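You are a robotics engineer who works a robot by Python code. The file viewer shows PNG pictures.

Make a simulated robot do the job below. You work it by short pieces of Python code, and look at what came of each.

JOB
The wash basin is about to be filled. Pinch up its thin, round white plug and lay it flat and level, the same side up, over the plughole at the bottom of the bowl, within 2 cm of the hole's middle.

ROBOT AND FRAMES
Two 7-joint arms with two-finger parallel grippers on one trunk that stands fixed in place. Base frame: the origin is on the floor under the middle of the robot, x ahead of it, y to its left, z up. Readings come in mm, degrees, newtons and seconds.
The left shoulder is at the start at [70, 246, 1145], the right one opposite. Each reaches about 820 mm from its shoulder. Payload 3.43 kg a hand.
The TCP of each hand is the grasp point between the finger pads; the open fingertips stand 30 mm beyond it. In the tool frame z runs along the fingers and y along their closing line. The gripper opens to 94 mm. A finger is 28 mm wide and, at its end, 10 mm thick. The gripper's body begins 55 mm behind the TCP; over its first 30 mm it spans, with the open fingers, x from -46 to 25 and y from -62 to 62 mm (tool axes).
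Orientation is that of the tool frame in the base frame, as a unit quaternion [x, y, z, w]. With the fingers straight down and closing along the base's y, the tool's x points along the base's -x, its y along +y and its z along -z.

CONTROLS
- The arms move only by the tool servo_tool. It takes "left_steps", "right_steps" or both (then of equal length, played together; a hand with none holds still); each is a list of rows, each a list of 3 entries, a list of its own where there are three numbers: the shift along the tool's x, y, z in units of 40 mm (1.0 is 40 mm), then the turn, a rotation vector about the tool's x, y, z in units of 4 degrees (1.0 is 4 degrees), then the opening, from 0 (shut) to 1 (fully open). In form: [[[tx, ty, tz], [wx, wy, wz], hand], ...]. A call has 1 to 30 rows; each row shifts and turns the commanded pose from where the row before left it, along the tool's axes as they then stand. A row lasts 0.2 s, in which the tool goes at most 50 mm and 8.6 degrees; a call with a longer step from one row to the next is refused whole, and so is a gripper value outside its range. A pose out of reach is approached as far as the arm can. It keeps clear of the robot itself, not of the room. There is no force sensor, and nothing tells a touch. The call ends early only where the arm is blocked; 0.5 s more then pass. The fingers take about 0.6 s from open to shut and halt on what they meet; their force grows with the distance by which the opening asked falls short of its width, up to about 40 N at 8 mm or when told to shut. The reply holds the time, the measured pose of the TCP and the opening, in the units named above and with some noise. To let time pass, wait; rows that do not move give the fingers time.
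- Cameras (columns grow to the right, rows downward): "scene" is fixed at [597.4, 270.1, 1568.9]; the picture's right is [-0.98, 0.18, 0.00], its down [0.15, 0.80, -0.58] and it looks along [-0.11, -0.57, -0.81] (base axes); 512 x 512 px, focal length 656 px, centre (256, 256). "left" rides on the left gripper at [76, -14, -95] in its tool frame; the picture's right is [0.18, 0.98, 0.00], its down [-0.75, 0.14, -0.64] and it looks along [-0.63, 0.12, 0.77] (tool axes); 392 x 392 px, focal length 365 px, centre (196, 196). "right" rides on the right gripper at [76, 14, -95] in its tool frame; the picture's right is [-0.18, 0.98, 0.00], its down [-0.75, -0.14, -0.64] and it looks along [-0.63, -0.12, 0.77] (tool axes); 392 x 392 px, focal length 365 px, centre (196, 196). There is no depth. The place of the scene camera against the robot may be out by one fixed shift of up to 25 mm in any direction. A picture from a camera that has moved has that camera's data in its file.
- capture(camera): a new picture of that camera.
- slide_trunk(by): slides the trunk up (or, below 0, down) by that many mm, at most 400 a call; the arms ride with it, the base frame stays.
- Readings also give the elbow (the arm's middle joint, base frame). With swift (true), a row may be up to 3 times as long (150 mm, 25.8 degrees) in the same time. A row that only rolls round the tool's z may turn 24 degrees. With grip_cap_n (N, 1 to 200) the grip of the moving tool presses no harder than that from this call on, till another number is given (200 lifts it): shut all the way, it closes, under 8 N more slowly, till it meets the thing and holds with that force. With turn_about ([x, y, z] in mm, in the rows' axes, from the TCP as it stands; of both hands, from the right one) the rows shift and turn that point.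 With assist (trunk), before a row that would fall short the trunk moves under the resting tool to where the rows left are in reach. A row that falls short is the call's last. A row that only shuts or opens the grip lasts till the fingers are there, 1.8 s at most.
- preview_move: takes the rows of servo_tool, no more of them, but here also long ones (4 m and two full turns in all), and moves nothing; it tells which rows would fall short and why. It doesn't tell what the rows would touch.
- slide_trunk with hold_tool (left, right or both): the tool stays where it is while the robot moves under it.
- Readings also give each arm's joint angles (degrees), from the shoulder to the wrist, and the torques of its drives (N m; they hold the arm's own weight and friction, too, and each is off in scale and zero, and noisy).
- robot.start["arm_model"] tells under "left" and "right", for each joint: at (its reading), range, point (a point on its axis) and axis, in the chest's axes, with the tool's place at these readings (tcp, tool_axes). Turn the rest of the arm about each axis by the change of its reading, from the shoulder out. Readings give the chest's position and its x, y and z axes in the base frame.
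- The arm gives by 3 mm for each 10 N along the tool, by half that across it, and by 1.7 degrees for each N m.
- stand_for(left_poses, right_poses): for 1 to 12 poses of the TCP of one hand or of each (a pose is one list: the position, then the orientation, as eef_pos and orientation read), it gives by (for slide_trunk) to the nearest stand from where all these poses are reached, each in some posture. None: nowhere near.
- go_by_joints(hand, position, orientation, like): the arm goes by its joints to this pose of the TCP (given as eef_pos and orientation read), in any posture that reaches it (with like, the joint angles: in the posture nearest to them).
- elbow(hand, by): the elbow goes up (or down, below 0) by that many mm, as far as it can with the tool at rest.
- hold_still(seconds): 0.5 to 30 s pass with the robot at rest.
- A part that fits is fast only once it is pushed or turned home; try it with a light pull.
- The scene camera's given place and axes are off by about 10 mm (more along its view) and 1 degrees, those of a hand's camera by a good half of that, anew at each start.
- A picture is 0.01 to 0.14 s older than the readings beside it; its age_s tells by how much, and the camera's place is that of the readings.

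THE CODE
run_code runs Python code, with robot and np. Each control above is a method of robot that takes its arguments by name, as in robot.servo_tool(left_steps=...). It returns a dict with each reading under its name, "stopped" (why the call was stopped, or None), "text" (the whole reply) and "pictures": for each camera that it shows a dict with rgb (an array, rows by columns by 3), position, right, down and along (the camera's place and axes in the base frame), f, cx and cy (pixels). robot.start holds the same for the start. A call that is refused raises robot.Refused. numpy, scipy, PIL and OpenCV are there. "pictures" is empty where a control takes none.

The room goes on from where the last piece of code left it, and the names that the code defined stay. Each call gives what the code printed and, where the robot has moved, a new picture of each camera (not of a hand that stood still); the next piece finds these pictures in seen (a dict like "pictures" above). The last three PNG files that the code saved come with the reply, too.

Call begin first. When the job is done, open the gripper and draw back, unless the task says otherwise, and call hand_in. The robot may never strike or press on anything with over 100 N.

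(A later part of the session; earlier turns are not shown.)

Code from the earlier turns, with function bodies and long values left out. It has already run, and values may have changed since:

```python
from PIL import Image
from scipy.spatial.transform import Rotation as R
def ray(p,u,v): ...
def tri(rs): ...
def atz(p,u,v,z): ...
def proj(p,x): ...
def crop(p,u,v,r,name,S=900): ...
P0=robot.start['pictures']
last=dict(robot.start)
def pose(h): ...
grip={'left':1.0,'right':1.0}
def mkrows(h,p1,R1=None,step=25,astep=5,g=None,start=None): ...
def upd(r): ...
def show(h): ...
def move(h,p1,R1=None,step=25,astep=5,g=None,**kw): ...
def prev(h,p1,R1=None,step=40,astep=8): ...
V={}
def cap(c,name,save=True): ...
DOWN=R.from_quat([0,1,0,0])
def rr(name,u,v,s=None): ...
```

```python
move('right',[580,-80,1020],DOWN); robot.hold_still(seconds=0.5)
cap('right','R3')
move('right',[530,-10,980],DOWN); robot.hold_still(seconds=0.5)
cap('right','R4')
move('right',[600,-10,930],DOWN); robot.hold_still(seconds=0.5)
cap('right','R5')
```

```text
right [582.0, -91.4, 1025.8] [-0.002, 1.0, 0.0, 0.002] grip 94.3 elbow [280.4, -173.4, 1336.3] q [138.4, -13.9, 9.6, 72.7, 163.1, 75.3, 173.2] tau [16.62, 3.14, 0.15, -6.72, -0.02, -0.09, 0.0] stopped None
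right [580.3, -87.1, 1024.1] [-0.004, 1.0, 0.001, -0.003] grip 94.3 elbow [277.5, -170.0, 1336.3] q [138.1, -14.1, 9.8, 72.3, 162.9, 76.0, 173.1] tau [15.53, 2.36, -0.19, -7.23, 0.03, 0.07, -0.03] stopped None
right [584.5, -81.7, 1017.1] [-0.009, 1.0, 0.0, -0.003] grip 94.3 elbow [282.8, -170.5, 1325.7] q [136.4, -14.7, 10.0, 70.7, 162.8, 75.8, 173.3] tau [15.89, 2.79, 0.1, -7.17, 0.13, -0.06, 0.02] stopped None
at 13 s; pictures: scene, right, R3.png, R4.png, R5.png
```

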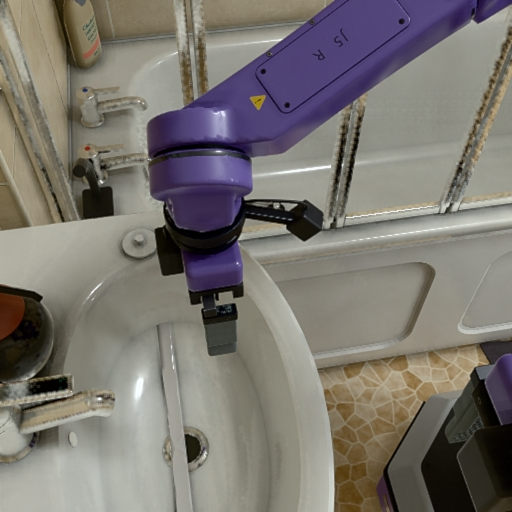

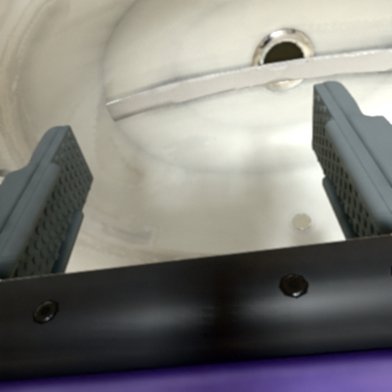

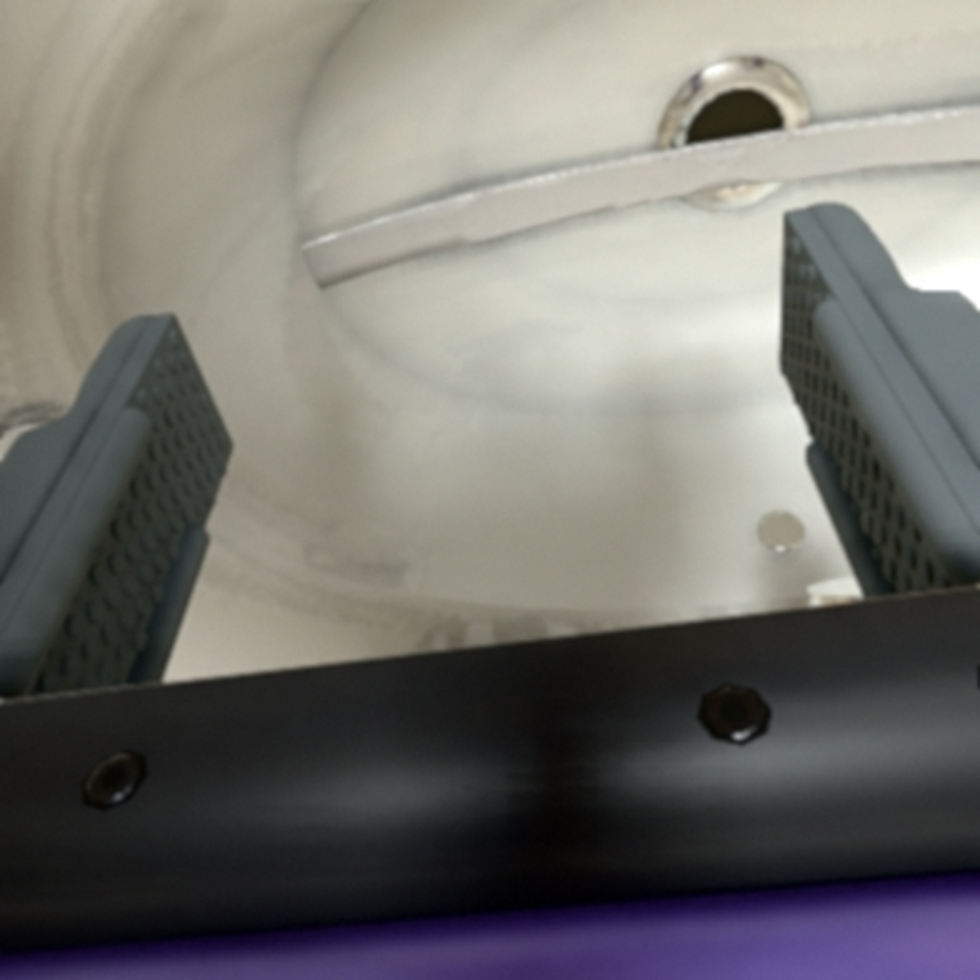

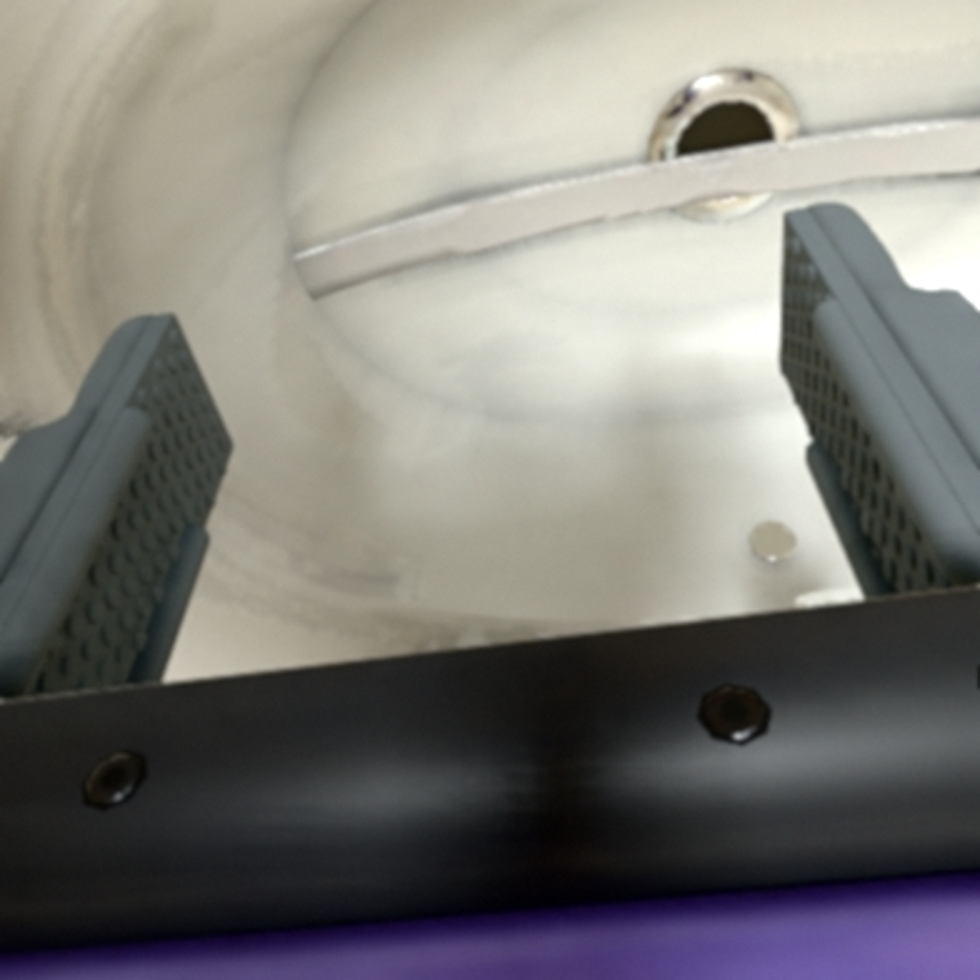

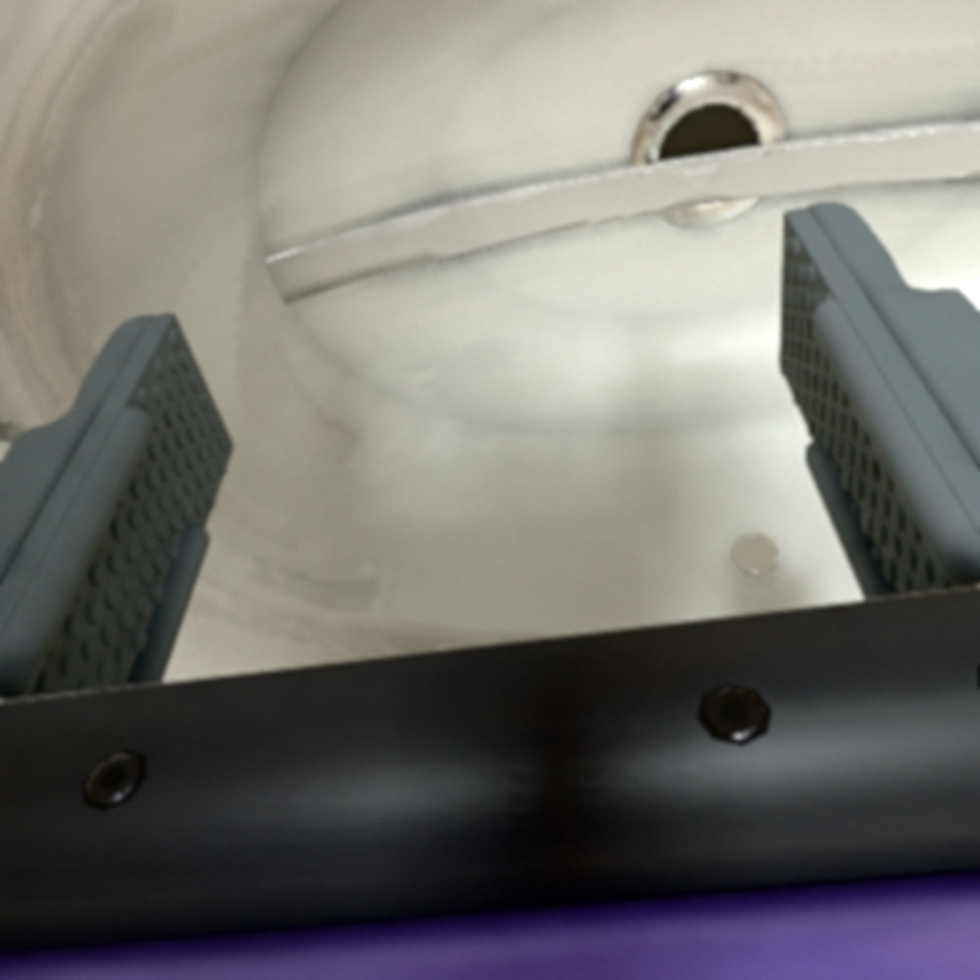

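```python
from scipy.optimize import least_squares
prev('right',[600,-10,930],DOWN)
AM=robot.start['arm_model']
def fk(h,q,chest=None,pts=False):
    m=AM[h];Rt=np.eye(3);t=np.zeros(3);P=[]
    for i in range(7):
        a=np.array(m['axis'][i]);a/=np.linalg.norm(a);p=np.array(m['point'][i])
        P.append(Rt@p+t)
        Ri=R.from_rotvec(a*np.radians(q[i]-m['at'][i])).as_matrix()
        t=t+Rt@(p-Ri@p);Rt=Rt@Ri
    c=np.array(last['chest position'] if chest is None else chest,float)
    pos=Rt@np.array(m['tcp'])+t+c;Ro=R.from_matrix(Rt@np.array(m['tool_axes']).T)
    return (pos,Ro,np.array(P)+c) if pts else (pos,Ro)
p,Ro=fk('right',last['right_joint angles']);print(p,Ro.as_quat(),last['chest position'])
def iks(h,p,Rg,n=40,chest=None,seed=0):
    rg=np.array(AM[h]['range']);rng=np.random.default_rng(seed);out=[]
    mid=rg.mean(1);half=(rg[:,1]-rg[:,0])/2
    def f(q):
        a,b=fk(h,q,chest);return np.r_[a-p,(b.inv()*Rg).as_rotvec()*300,0.5*((q-mid)/half)**4]
    for i in range(n):
        s=least_squares(f,rng.uniform(rg[:,0]+5,rg[:,1]-5),bounds=(rg[:,0],rg[:,1]),max_nfev=80)
        if np.linalg.norm(s.fun[:6])<1 and not any(np.abs(s.x-o).max()<15 for o in out): out.append(s.x)
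    return out
np.set_printoptions(precision=1,suppress=True,linewidth=160)
for p in ([659,-240,932],[639,-13,825]):
    print(p)
    for q in iks('right',np.array(p),DOWN,20): print(q,fk('right',q,pts=True)[2][3])
```

```text
right hand would fall short: row 1, 2, 3 (row 1: joint 5, 7 at its end (1 is at the shoulder); short by 29.0 mm and 1.0 degrees; another posture of the arm reaches the last pose; with assist the robot looks for a place from which the rows are in reach)
[ 583.72493353  -80.53386416 1016.58723639] [-8.73939108e-03  9.99956378e-01  4.60326676e-04 -3.26401703e-03] [0.5, 0.5, 1145.2]
[659, -240, 932]
[113.   10.2  21.8  51.  131.5  78.3 168.6] [ 345.1 -286.4 1232. ]
[ 76.2  24.4 115.9  50.9  26.6 119.8 161.4] [ 340.1 -340.9 1092. ]
[104.7  21.2  50.7  51.  -31.  -88.3  46.1] [ 344.2 -329.2 1197.6]
[112.3  11.9  25.3  51.   -7.9 -79.2  34.7] [ 345.1 -292.9 1228.9]
[ 105.6  -21.6  -48.    50.9 -150.8   87.4  135.9] [ 342.7 -159.5 1200.9]
[115.1  -0.6  -0.   51.   21.5 -75.6  21.6] [ 345.1 -242.5 1241.3]
[639, -13, 825]
at 13 s; pictures: scene
```

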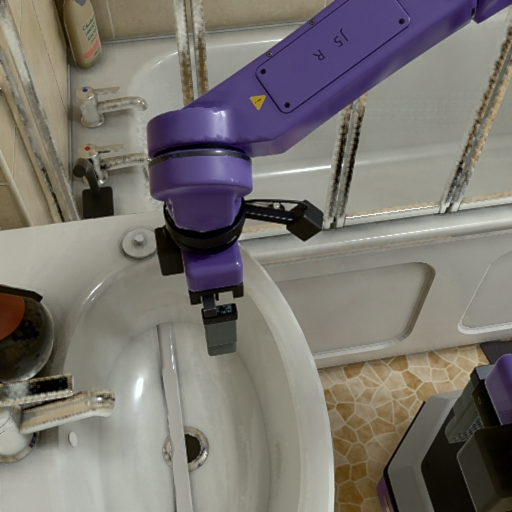

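```python
def ori(yaw=0,pitch=0):
    # pitch>0: fingers lean forward (wrist back toward the robot) along the yawed heading
    return R.from_euler('z',yaw,degrees=True)*R.from_euler('y',-pitch,degrees=True)*DOWN
print(ori(0,10).apply([0,0,1])*100)
def ik1(h,p,Rg,q0,chest=None):
    rg=np.array(AM[h]['range']);mid=rg.mean(1);half=(rg[:,1]-rg[:,0])/2
    def f(q):
        a,b=fk(h,q,chest);return np.r_[a-p,(b.inv()*Rg).as_rotvec()*300,0.3*((q-mid)/half)**4]
    s=least_squares(f,np.clip(q0,rg[:,0]+.1,rg[:,1]-.1),bounds=(rg[:,0],rg[:,1]),max_nfev=150)
    return s.x,np.linalg.norm(s.fun[:6])
q0=np.array([112,0,25,51,0,-79,34.])
for cz in (1145,1080,1020):
  for yaw,pitch in ((0,0),(20,0),(0,8),(20,8),(0,15),(20,15)):
    Rg=ori(yaw,pitch);tip=np.array([639,-13,795.]);p=tip-Rg.apply([0,0,30])
    q,e=ik1('right',p,Rg,q0,[0,0,cz]);print(cz,yaw,pitch,q,round(e,1),fk('right',q,[0,0,cz],True)[2][3])
print(robot.stand_for(right_poses=[[[639,-13,825],[0,1,0,0]]])['text'] if False else '')
```

```text
[ 17.4   0.  -98.5]
1145 0 0 [ 81.  -17.1  52.6  11.  -30.8 -89.5  53. ] 1.6 [ 333.3 -138.4 1084.9]
1145 20 0 [ 80.7 -17.   55.1  11.  -33.3 -89.7  33.2] 1.6 [ 333.3 -138.4 1084.9]
1145 0 8 [ 91.1  -4.4  53.3  43.6 -47.2 -71.3  63.9] 0.0 [ 357.  -200.5 1133. ]
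1145 20 8 [ 90.8  -2.2  55.2  45.1 -47.5 -69.8  42.2] 0.0 [ 358.4 -210.8 1132.4]
1145 0 15 [ 97.1  -2.7  46.4  55.9 -53.9 -58.8  70. ] 0.0 [ 358.3 -211.3 1160.6]
1145 20 15 [ 96.5   1.3  49.1  58.  -53.9 -55.4  46.1] 0.0 [ 360.1 -230.4 1158.5]
1080 0 0 [ 87.5  -6.7  76.4  29.7 -49.9 -97.5  65.6] 0.0 [ 353.4 -183.7 1060.5]
1080 20 0 [ 88.2  -6.9  73.8  29.7 -47.6 -96.7  45.1] 0.0 [ 353.4 -183.1 1062.9]
1080 0 8 [100.3  -2.3  52.5  50.1 -40.9 -75.2  66. ] 0.0 [ 356.7 -211.1 1114. ]
1080 20 8 [100.2  -0.3  53.7  51.4 -40.6 -73.5  44.3] 0.0 [ 357.8 -220.6 1113.8]
1080 0 15 [105.4  -0.4  48.1  61.3 -49.  -63.7  71.1] 0.0 [ 354.  -222.2 1138. ]
1080 20 15 [107.    1.4  45.6  63.3 -43.8 -57.4  45. ] 0.0 [ 353.1 -232.1 1145.2]
1020 0 0 [  96.3   -5.7   68.9   33.2  -37.2 -100.8   67.7] 0.0 [ 354.6 -189.7 1040.8]
1020 20 0 [  94.1   -5.1   75.9   33.2  -43.3 -103.4   49.5] 0.0 [ 355.5 -192.1 1033.3]
1020 0 8 [105.1   0.   57.8  52.1 -39.5 -82.9  69.1] 0.0 [ 353.5 -221.1 1080. ]
1020 20 8 [105.6   1.4  57.1  53.4 -37.6 -80.3  46.9] 0.0 [ 353.5 -228.5 1082.5]
1020 0 15 [111.6   1.2  50.5  63.2 -44.1 -69.6  71.4] 0.0 [ 346.3 -229.4 1109.4]
1020 20 15 [111.9   4.1  50.4  65.1 -41.8 -65.1  47. ] 0.0 [ 346.3 -244.2 1111.1]
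at 13 s; pictures: none, as the robot has not moved
```

```python
move('right',[560,-170,1080],DOWN)
move('right',[430,-180,1100],DOWN)
qa=np.array(last['right_joint angles'])
qb,e=ik1('right',np.array([430,-180,1100.]),DOWN,np.array([qa[0],qa[1],qa[2],qa[3],15,-76,20.]))
print(qb,e)
for s in np.linspace(0,1,9):
    p,Ro,P=fk('right',qa+(qb-qa)*s,pts=True);print(p,p+Ro.apply([76,14,-95]),P[3],P[5])
print(last['text'])
```

```text
right [558.8, -169.1, 1079.7] [-0.001, 1.0, 0.001, -0.001] grip 94.3 elbow [246.2, -219.9, 1378.0] q [148.7, -3.9, 8.1, 82.2, 157.1, 78.4, 167.1] tau [14.87, 0.95, 0.09, -7.2, 0.0, 0.14, -0.07] stopped None
right [450.8, -178.5, 1096.4] [-0.001, 1.0, 0.001, -0.001] grip 94.3 elbow [149.5, -245.0, 1425.2] q [169.8, 0.1, 10.9, 109.2, 158.1, 71.5, 171.9] tau [9.88, 1.06, 0.84, -7.13, -0.02, 0.1, -0.02] stopped None
[149.5  42.2  47.2 113.5 -22.4 -95.3  79.9] 0.013479786922813809
[ 450.4 -178.7 1097.8] [ 374.4 -165.1 1192.9] [ 150.2 -241.1 1425. ] [ 450.5 -179.4 1287.8]
[ 520.3 -197.7 1102.3] [ 421.1 -222.6 1169.8] [ 161.9 -265.4 1420.8] [ 450.5 -171.4 1277.1]
[ 578.4 -163.  1131. ] [ 496.5 -237.3 1183.7] [ 172.6 -289.7 1414.2] [ 449.  -164.6 1270.1]
[ 592.9  -93.5 1165.3] [ 555.9 -194.5 1223.8] [ 182.2 -313.7 1405.3] [ 446.6 -159.7 1266.8]
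[ 555.3  -26.4 1186.3] [ 559.7 -118.2 1267.2] [ 190.3 -337.3 1394.2] [ 443.6 -157.3 1266.9]
[ 486.5    3.6 1180.8] [ 503.3  -54.3 1287.4] [ 196.7 -360.4 1381.2] [ 440.3 -157.8 1269.8]
[ 425.2  -18.9 1150.1] [ 421.7  -40.2 1270.7] [ 201.2 -382.7 1366.4] [ 436.9 -161.6 1275. ]
[ 403.9  -86.9 1113.2] [ 363.3  -84.  1228.7] [ 203.6 -404.2 1350. ] [ 433.5 -169.  1281.9]
[ 430. -180. 1100.] [ 354. -166. 1195.] [ 203.8 -424.7 1332.4] [ 430. -180. 1290.]
clock: 16.2
left_eef_pos: [439.8, 198.1, 1184.6]
left_orientation: [0.0, 1.0, 0.0, 0.0]
left_grip_width: 93.9
left_joint angles: [158.0, 38.6, 45.1, 102.8, -7.9, -108.0, 77.2]
left_joint torques: [11.21, -2.21, 5.98, -5.31, 0.23, 0.01, 0.06]
left_elbow: [179.6, 411.7, 1360.0]
right_eef_pos: [450.8, -178.5, 1096.4]
right_orientation: [-0.001, 1.0, 0.001, -0.001]
right_grip_width: 94.3
right_joint angles: [169.8, 0.1, 10.9, 109.2, 158.1, 71.5, 171.9]
right_joint torques: [9.88, 1.06, 0.84, -7.13, -0.02, 0.1, -0.02]
right_elbow: [149.5, -245.0, 1425.2]
right hand out of reach, approached as far as the arm can: row 6 (row 6: joint 1, 7 at its end (1 is at the shoulder); short by 20.0 mm and 0.0 degrees)
right joints allow a turn about the tool's z of: [0.0, -360.0]
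trunk travel left (down, up): [-725.0, 115.0]
chest position: [0.5, -0.0, 1145.1]
chest axes: [[1.0, 0.0, -0.0006], [0.0, 1.0, 0.0001], [0.0006, -0.0001, 1.0]]
at 16 s; pictures: scene, right
```

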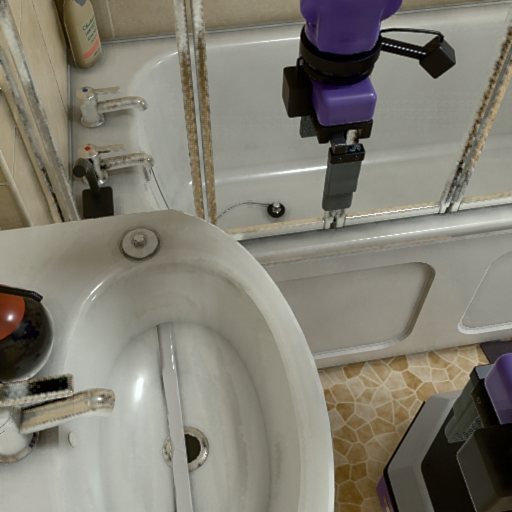

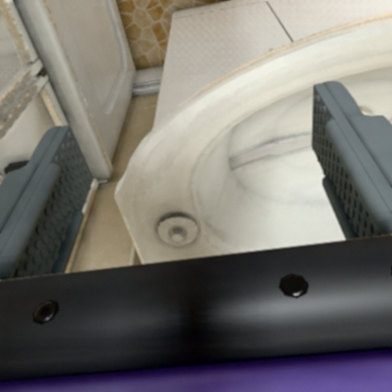

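```python
V['R0']=P0['right']
print('screen junction',tri([rr('R0',383,85,1024/392),rr('R1',183,88)]))
print('screen foot',tri([rr('R0',455,392,1024/392),rr('R1',292,380)]))
def ik2(h,p,Rg,q0,ey,chest=None):
    rg=np.array(AM[h]['range']);mid=rg.mean(1);half=(rg[:,1]-rg[:,0])/2
    def f(q):
        a,b,P=fk(h,q,chest,True);return np.r_[a-p,(b.inv()*Rg).as_rotvec()*300,0.05*(P[3][1]-ey)]
    s=least_squares(f,np.clip(q0,rg[:,0]+.1,rg[:,1]-.1),bounds=(rg[:,0],rg[:,1]),max_nfev=150)
    return s.x,np.linalg.norm(s.fun[:6])
tp=np.array([490,-190,1080.])
qb,e=ik2('right',tp,DOWN,np.array([160,0,10,100,15,-76,20.]),-255)
print(qb,e)
for s in np.linspace(0,1,9):
    p,Ro,P=fk('right',qa+(qb-qa)*s,pts=True);print(p,p+Ro.apply([76,14,-95]),P[3],P[5])
```

```text
screen junction (array([ 564.1, -466.3,  575.5]), [1.43761426832618, 1.4376142683258935])
screen foot (array([ 802.3, -476. ,  554.9]), [0.6821449939592624, 0.6821449939590766])
[161.1   2.9  10.9 101.7  12.5 -71.   32.6] 7.522401226426685e-13
[ 450.4 -178.7 1097.8] [ 374.4 -165.1 1192.9] [ 150.2 -241.1 1425. ] [ 450.5 -179.4 1287.8]
[ 519.  -221.4 1111.7] [ 421.  -237.5 1183.3] [ 155.5 -242.8 1423.5] [ 455.5 -180.4 1286. ]
[ 581.5 -226.7 1144.6] [ 493.6 -276.4 1214. ] [ 160.8 -244.6 1421.8] [ 460.5 -181.5 1284. ]
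[ 622.2 -196.9 1175.5] [ 561.1 -256.9 1263. ] [ 166.  -246.3 1420.1] [ 465.5 -182.7 1282. ]
[ 632.2 -148.8 1186.6] [ 591.9 -188.2 1295.3] [ 171.2 -248.  1418.2] [ 470.4 -184.  1279.8]
[ 612.1 -107.3 1171.2] [ 572.5 -111.3 1287. ] [ 176.4 -249.8 1416.2] [ 475.4 -185.4 1277.5]
[ 571.6  -95.2 1136. ] [ 515.7  -74.1 1242.9] [ 181.5 -251.5 1414.1] [ 480.3 -186.8 1275.1]
[ 525.9 -124.2 1098.5] [ 452.6 -100.6 1193.7] [ 186.5 -253.3 1411.9] [ 485.2 -188.4 1272.6]
[ 490. -190. 1080.] [ 414. -176. 1175.] [ 191.6 -255.  1409.6] [ 490. -190. 1270.]
at 16 s; pictures: none, as the robot has not moved
```

```python
r=upd(robot.go_by_joints(hand='right',position=tp.tolist(),orientation=[0,1,0,0],like=qb.tolist()));print(r['text'])
```

```text
clock: 20.4
left_eef_pos: [439.5, 198.2, 1184.7]
left_orientation: [0.0, 1.0, 0.0, 0.0]
left_grip_width: 93.9
left_joint angles: [158.0, 38.7, 45.1, 102.8, -7.9, -107.9, 77.2]
left_joint torques: [11.46, -1.84, 5.32, -5.47, 0.25, 0.05, 0.04]
left_elbow: [179.6, 411.7, 1360.0]
right_eef_pos: [489.8, -189.9, 1078.9]
right_orientation: [0.001, 1.0, 0.0, 0.001]
right_grip_width: 94.3
right_joint angles: [161.1, 2.6, 10.7, 101.7, 12.7, -70.8, 32.4]
right_joint torques: [12.52, -0.13, 1.13, -6.26, 0.02, -0.01, -0.01]
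right_elbow: [190.4, -253.3, 1409.7]
trunk travel left (down, up): [-725.0, 115.0]
chest position: [0.1, 0.1, 1145.3]
chest axes: [[1.0, 0.0, -0.0002], [0.0, 1.0, 0.0], [0.0002, 0.0, 1.0]]
at 20 s; pictures: scene, right
```

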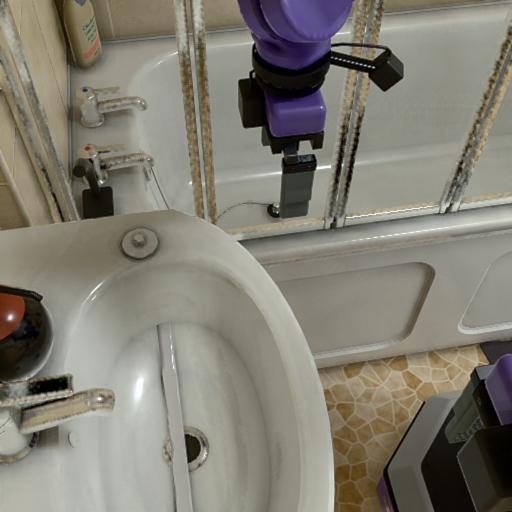

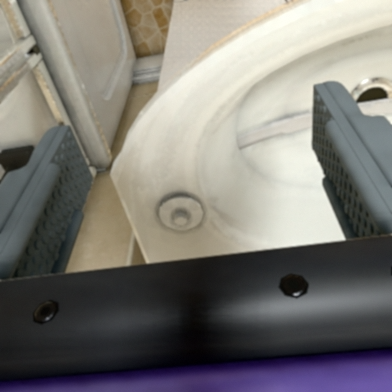

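```python
def move(h,p1,R1=None,step=25,astep=5,g=None,settle=1,tol=5,**kw):
    rows=mkrows(h,p1,R1,step,astep,g)
    if g is not None: grip[h]=g
    rows+= [[[0,0,0],[0,0,0],grip[h]]]*settle
    for i in range(0,len(rows),30):
        r=upd(robot.servo_tool(**{h+'_steps':rows[i:i+30]},**kw))
        if r['stopped'] or 'out of reach' in r['text']:
            print(r['text']);raise RuntimeError('short')
    show(h)
    if np.linalg.norm(pose(h)[0]-np.array(p1))>tol: raise RuntimeError('off target')
    return r
r=upd(robot.slide_trunk(by=-60));show('right');show('left')
move('right',[540,-20,1000],DOWN);cap('right','R3')
move('right',[590,-15,930],DOWN);cap('right','R4');cap('scene','S3')
```

```text
right [490.9, -189.8, 1020.1] [0.002, 1.0, 0.0, 0.001] grip 94.3 elbow [192.1, -251.6, 1350.6] q [161.2, 2.6, 10.7, 101.6, 12.8, -70.9, 32.6] tau [11.67, 0.72, 1.35, -6.62, 0.02, 0.09, -0.02] stopped None
left [439.0, 198.9, 1124.8] [0.0, 1.0, 0.0, 0.0] grip 93.9 elbow [179.8, 413.3, 1297.7] q [157.7, 38.7, 45.5, 102.6, -7.8, -108.4, 77.5] tau [10.44, -2.01, 5.68, -4.91, 0.15, 0.08, 0.02] stopped None
right [538.0, -19.6, 999.1] [-0.002, 1.0, 0.001, -0.001] grip 94.3 elbow [262.2, -174.0, 1292.7] q [143.4, -12.1, 24.9, 75.3, 16.4, -79.1, 51.5] tau [14.21, 4.37, 1.47, -6.35, -0.03, 0.07, -0.06] stopped None
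right [589.7, -15.1, 932.1] [-0.002, 1.0, 0.001, -0.001] grip 94.3 elbow [310.6, -163.2, 1229.1] q [126.6, -13.9, 22.8, 60.3, 11.0, -78.2, 51.0] tau [17.33, 2.64, 1.69, -6.38, -0.03, 0.06, -0.06] stopped None
at 26 s; pictures: scene, right, left, R3.png, R4.png, S3.png
```

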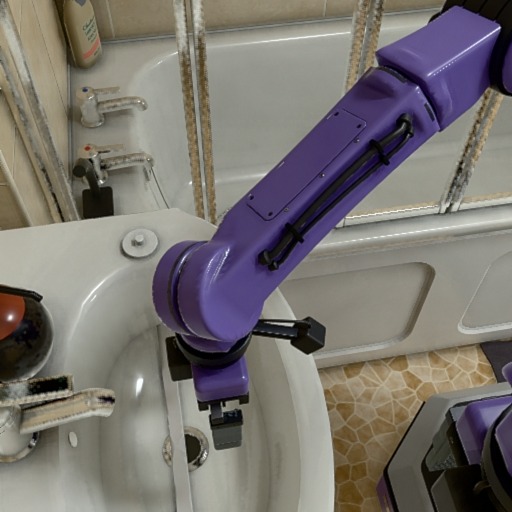

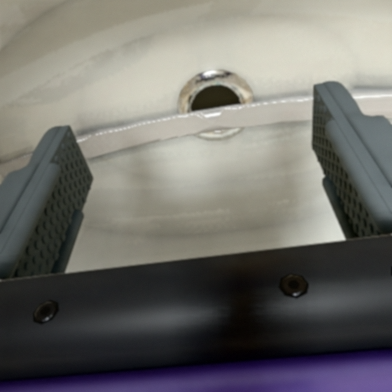

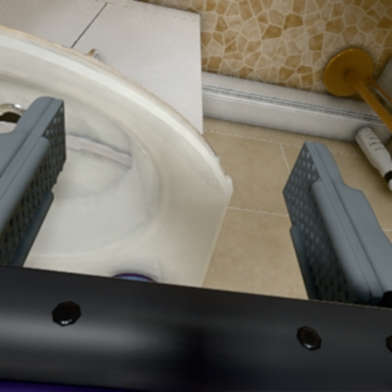

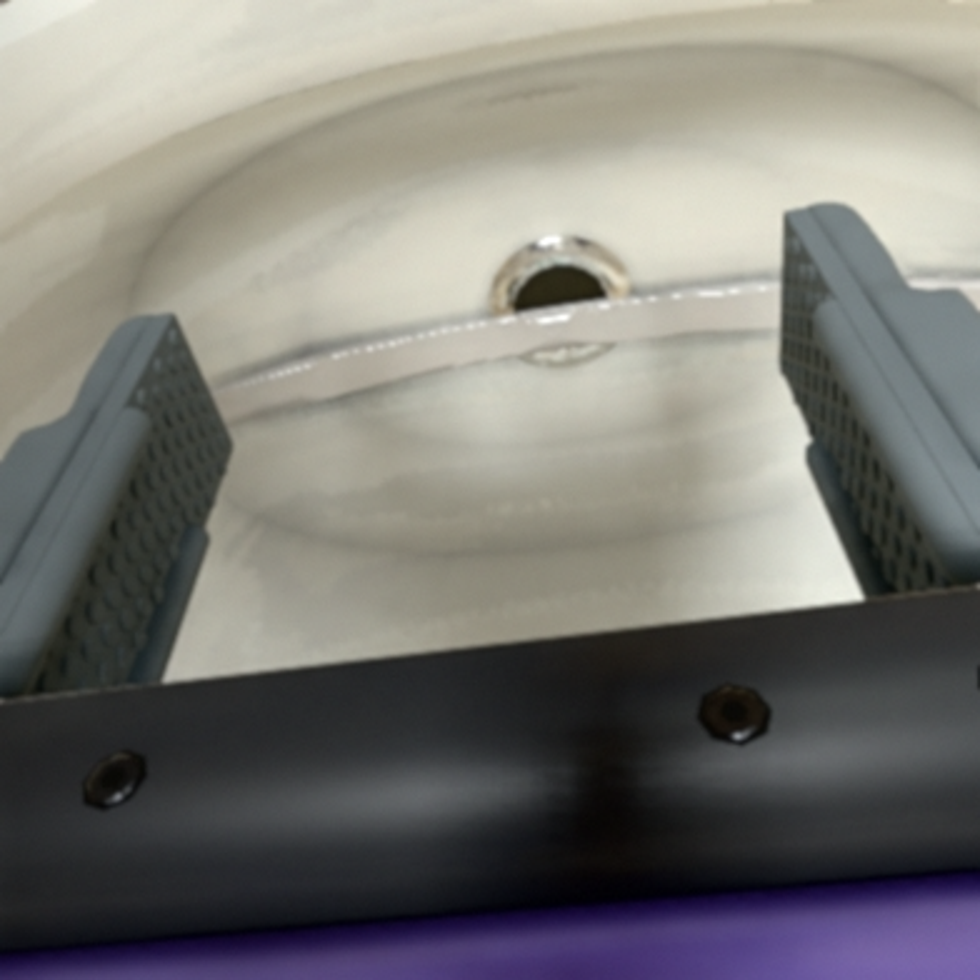

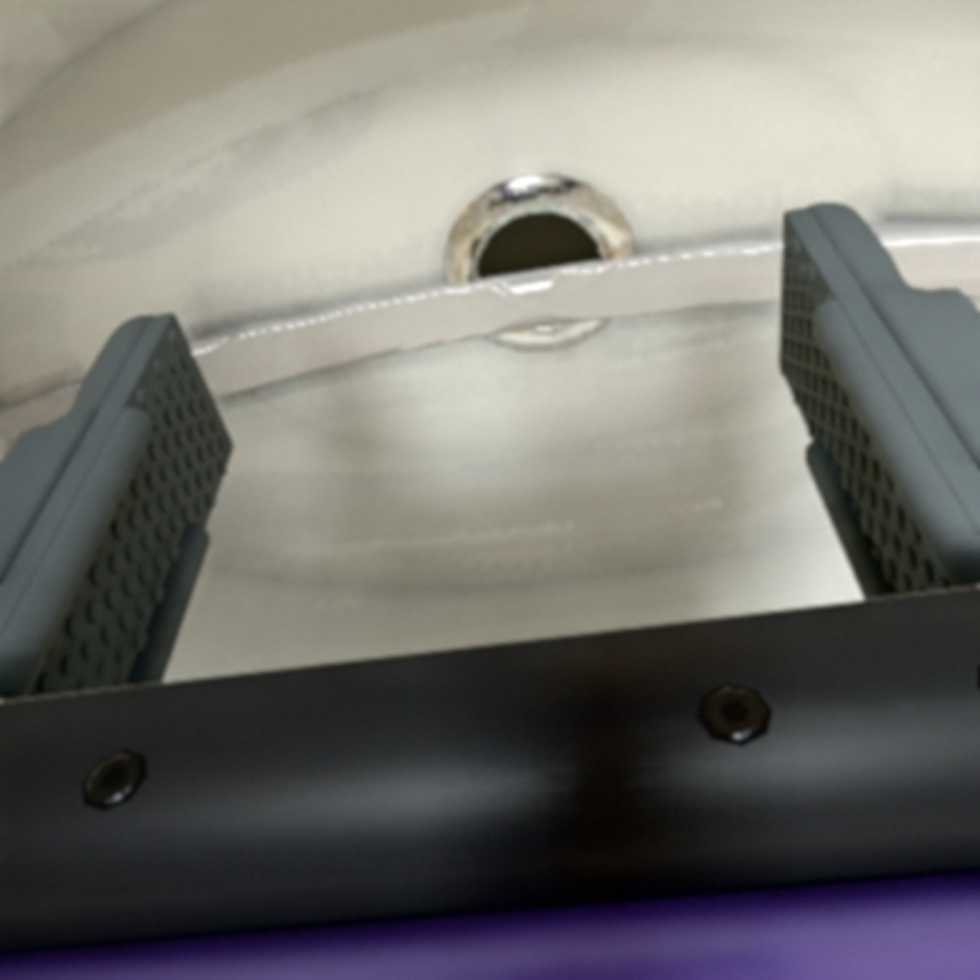

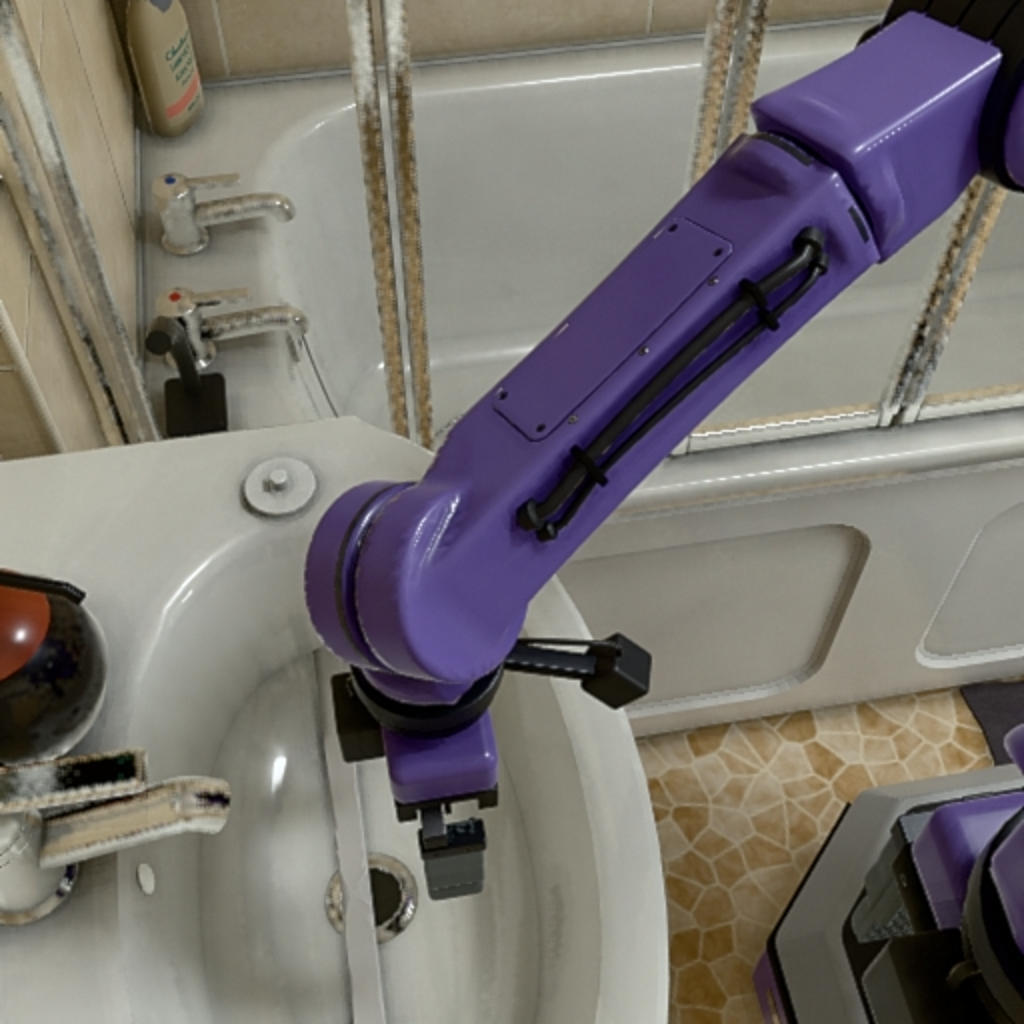

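```python
move('right',[595,-75,925],ori(65,0));cap('right','R5')
move('right',[590,-15,935],ori(0,0))
move('right',[585,25,935],ori(-45,0));cap('right','R6');cap('scene','S4')
```

```text
right [596.5, -75.4, 923.5] [-0.536, 0.844, -0.002, -0.001] grip 94.3 elbow [325.4, -234.1, 1228.7] q [124.4, 1.0, 33.3, 67.2, -8.6, -77.7, -9.5] tau [17.8, 1.65, 4.21, -5.79, -0.04, 0.06, -0.03] stopped None
right [588.7, -14.9, 935.1] [0.002, 1.0, 0.001, 0.0] grip 94.3 elbow [306.9, -162.1, 1232.1] q [127.4, -14.3, 22.3, 60.4, 12.0, -78.6, 51.3] tau [16.91, 2.71, 1.49, -7.11, 0.14, -0.09, 0.04] stopped None
right [585.5, 25.3, 936.0] [0.381, 0.924, -0.002, 0.0] grip 94.3 elbow [314.2, -155.4, 1215.5] q [122.5, -15.4, 30.1, 53.7, 5.4, -83.5, 104.3] tau [16.43, 3.73, 2.61, -6.96, -0.01, -0.1, 0.02] stopped None
at 34 s; pictures: scene, right, R5.png, R6.png, S4.png
```

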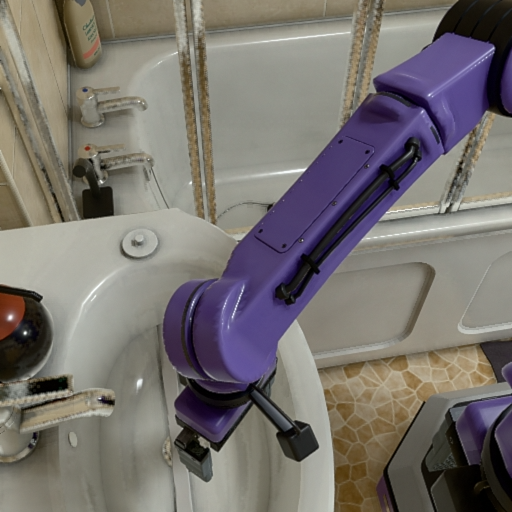

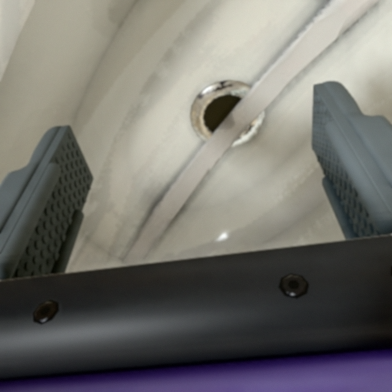

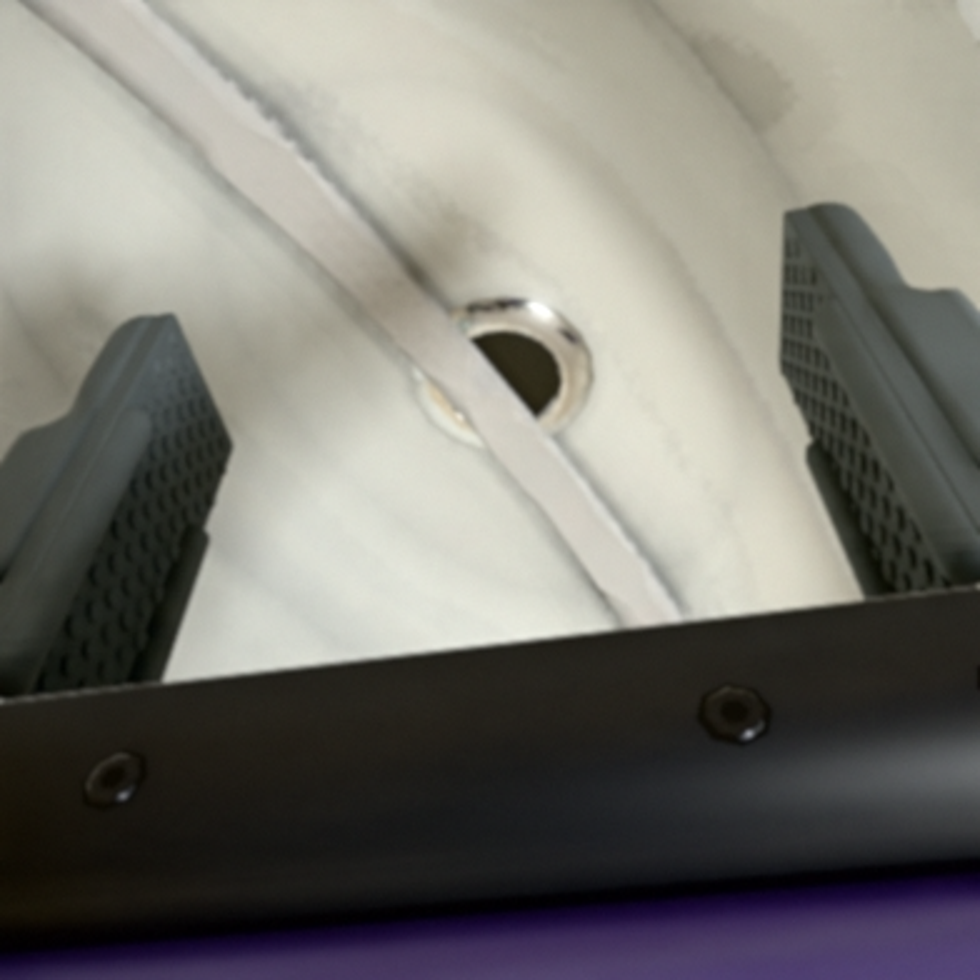

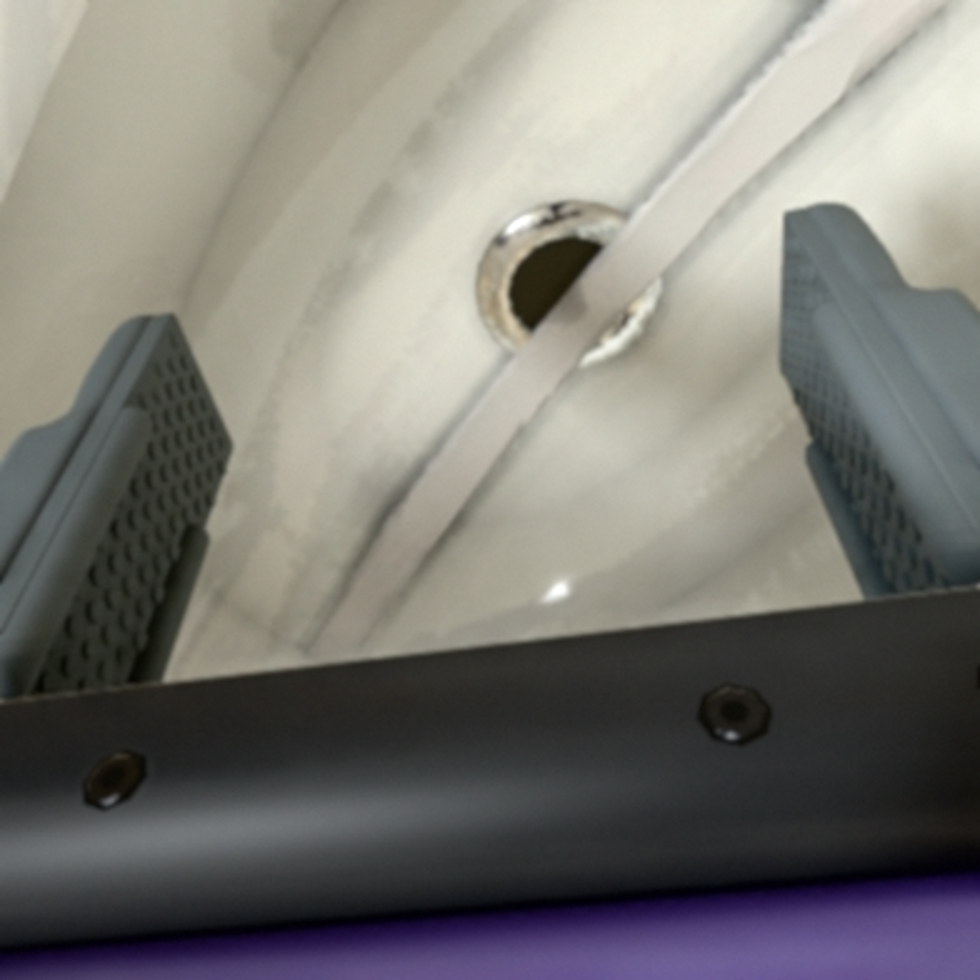

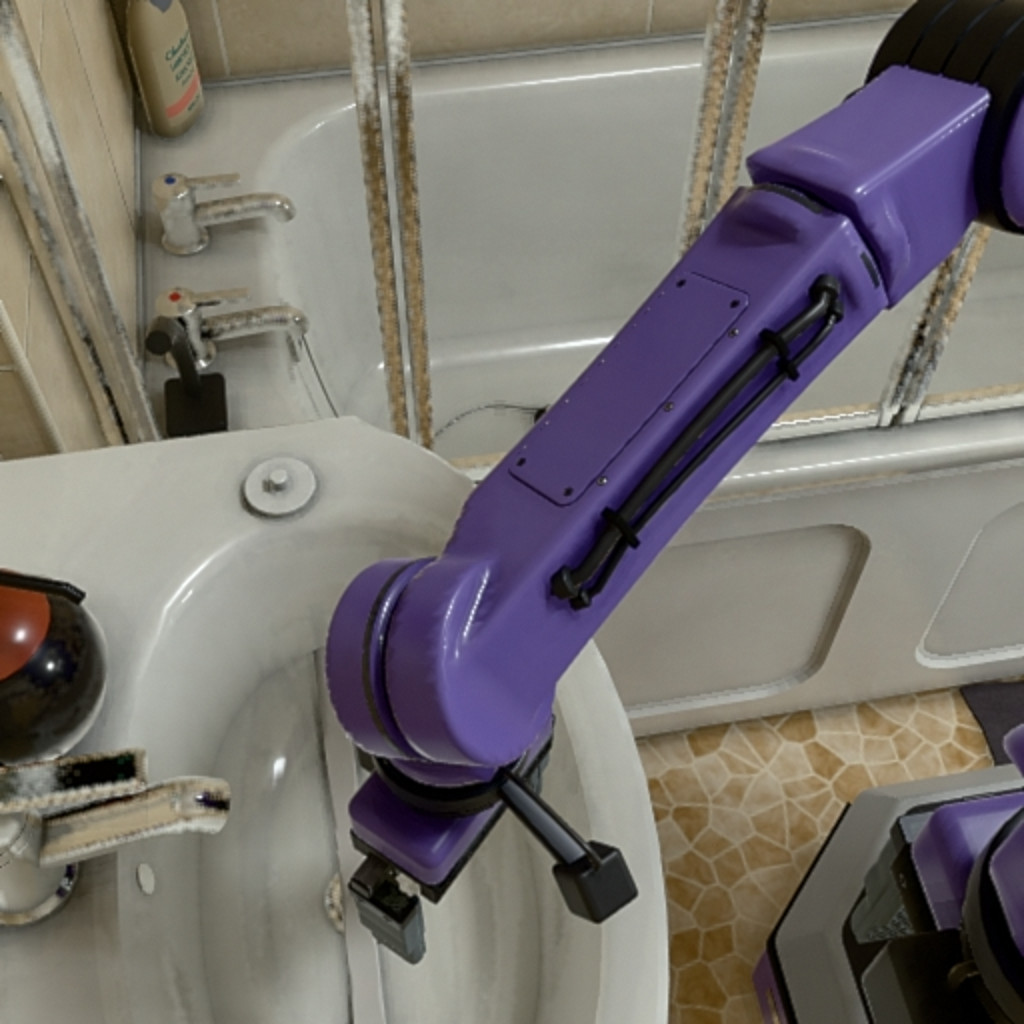

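```python
move('right',[580,-20,1000],ori(-30,0))
move('right',[625,-205,985],ori(-45,0));cap('right','R7')
move('right',[615,-240,985],ori(0,0));cap('right','R8')
move('right',[630,-275,985],ori(55,0));cap('right','R9')
```

```text
right [579.5, -21.1, 1000.2] [0.259, 0.966, 0.003, 0.0] grip 94.3 elbow [299.1, -195.1, 1256.4] q [131.5, -6.5, 33.5, 62.1, 4.2, -87.3, 89.6] tau [15.87, 3.36, 2.86, -6.92, 0.17, -0.09, 0.03] stopped None
right [623.9, -204.7, 985.5] [0.383, 0.924, -0.002, 0.0] grip 94.3 elbow [304.6, -286.2, 1251.9] q [130.2, 9.9, 23.3, 63.1, -0.2, -86.3, 86.7] tau [17.91, -1.02, 3.27, -6.12, 0.04, 0.04, -0.03] stopped None
right [615.5, -240.0, 983.8] [0.002, 1.0, -0.001, 0.002] grip 94.3 elbow [301.4, -330.4, 1247.6] q [130.2, 19.4, 29.9, 67.7, -10.9, -87.2, 44.5] tau [17.59, -1.58, 4.97, -5.82, 0.01, -0.12, -0.09] stopped None
right [629.7, -275.3, 985.8] [-0.463, 0.886, 0.001, 0.001] grip 94.3 elbow [308.6, -361.7, 1209.9] q [122.3, 27.1, 43.5, 60.8, -20.5, -97.1, -7.1] tau [17.28, -2.17, 6.02, -4.5, -0.04, 0.05, -0.09] stopped None
at 44 s; pictures: scene, right, R7.png, R8.png, R9.png
```

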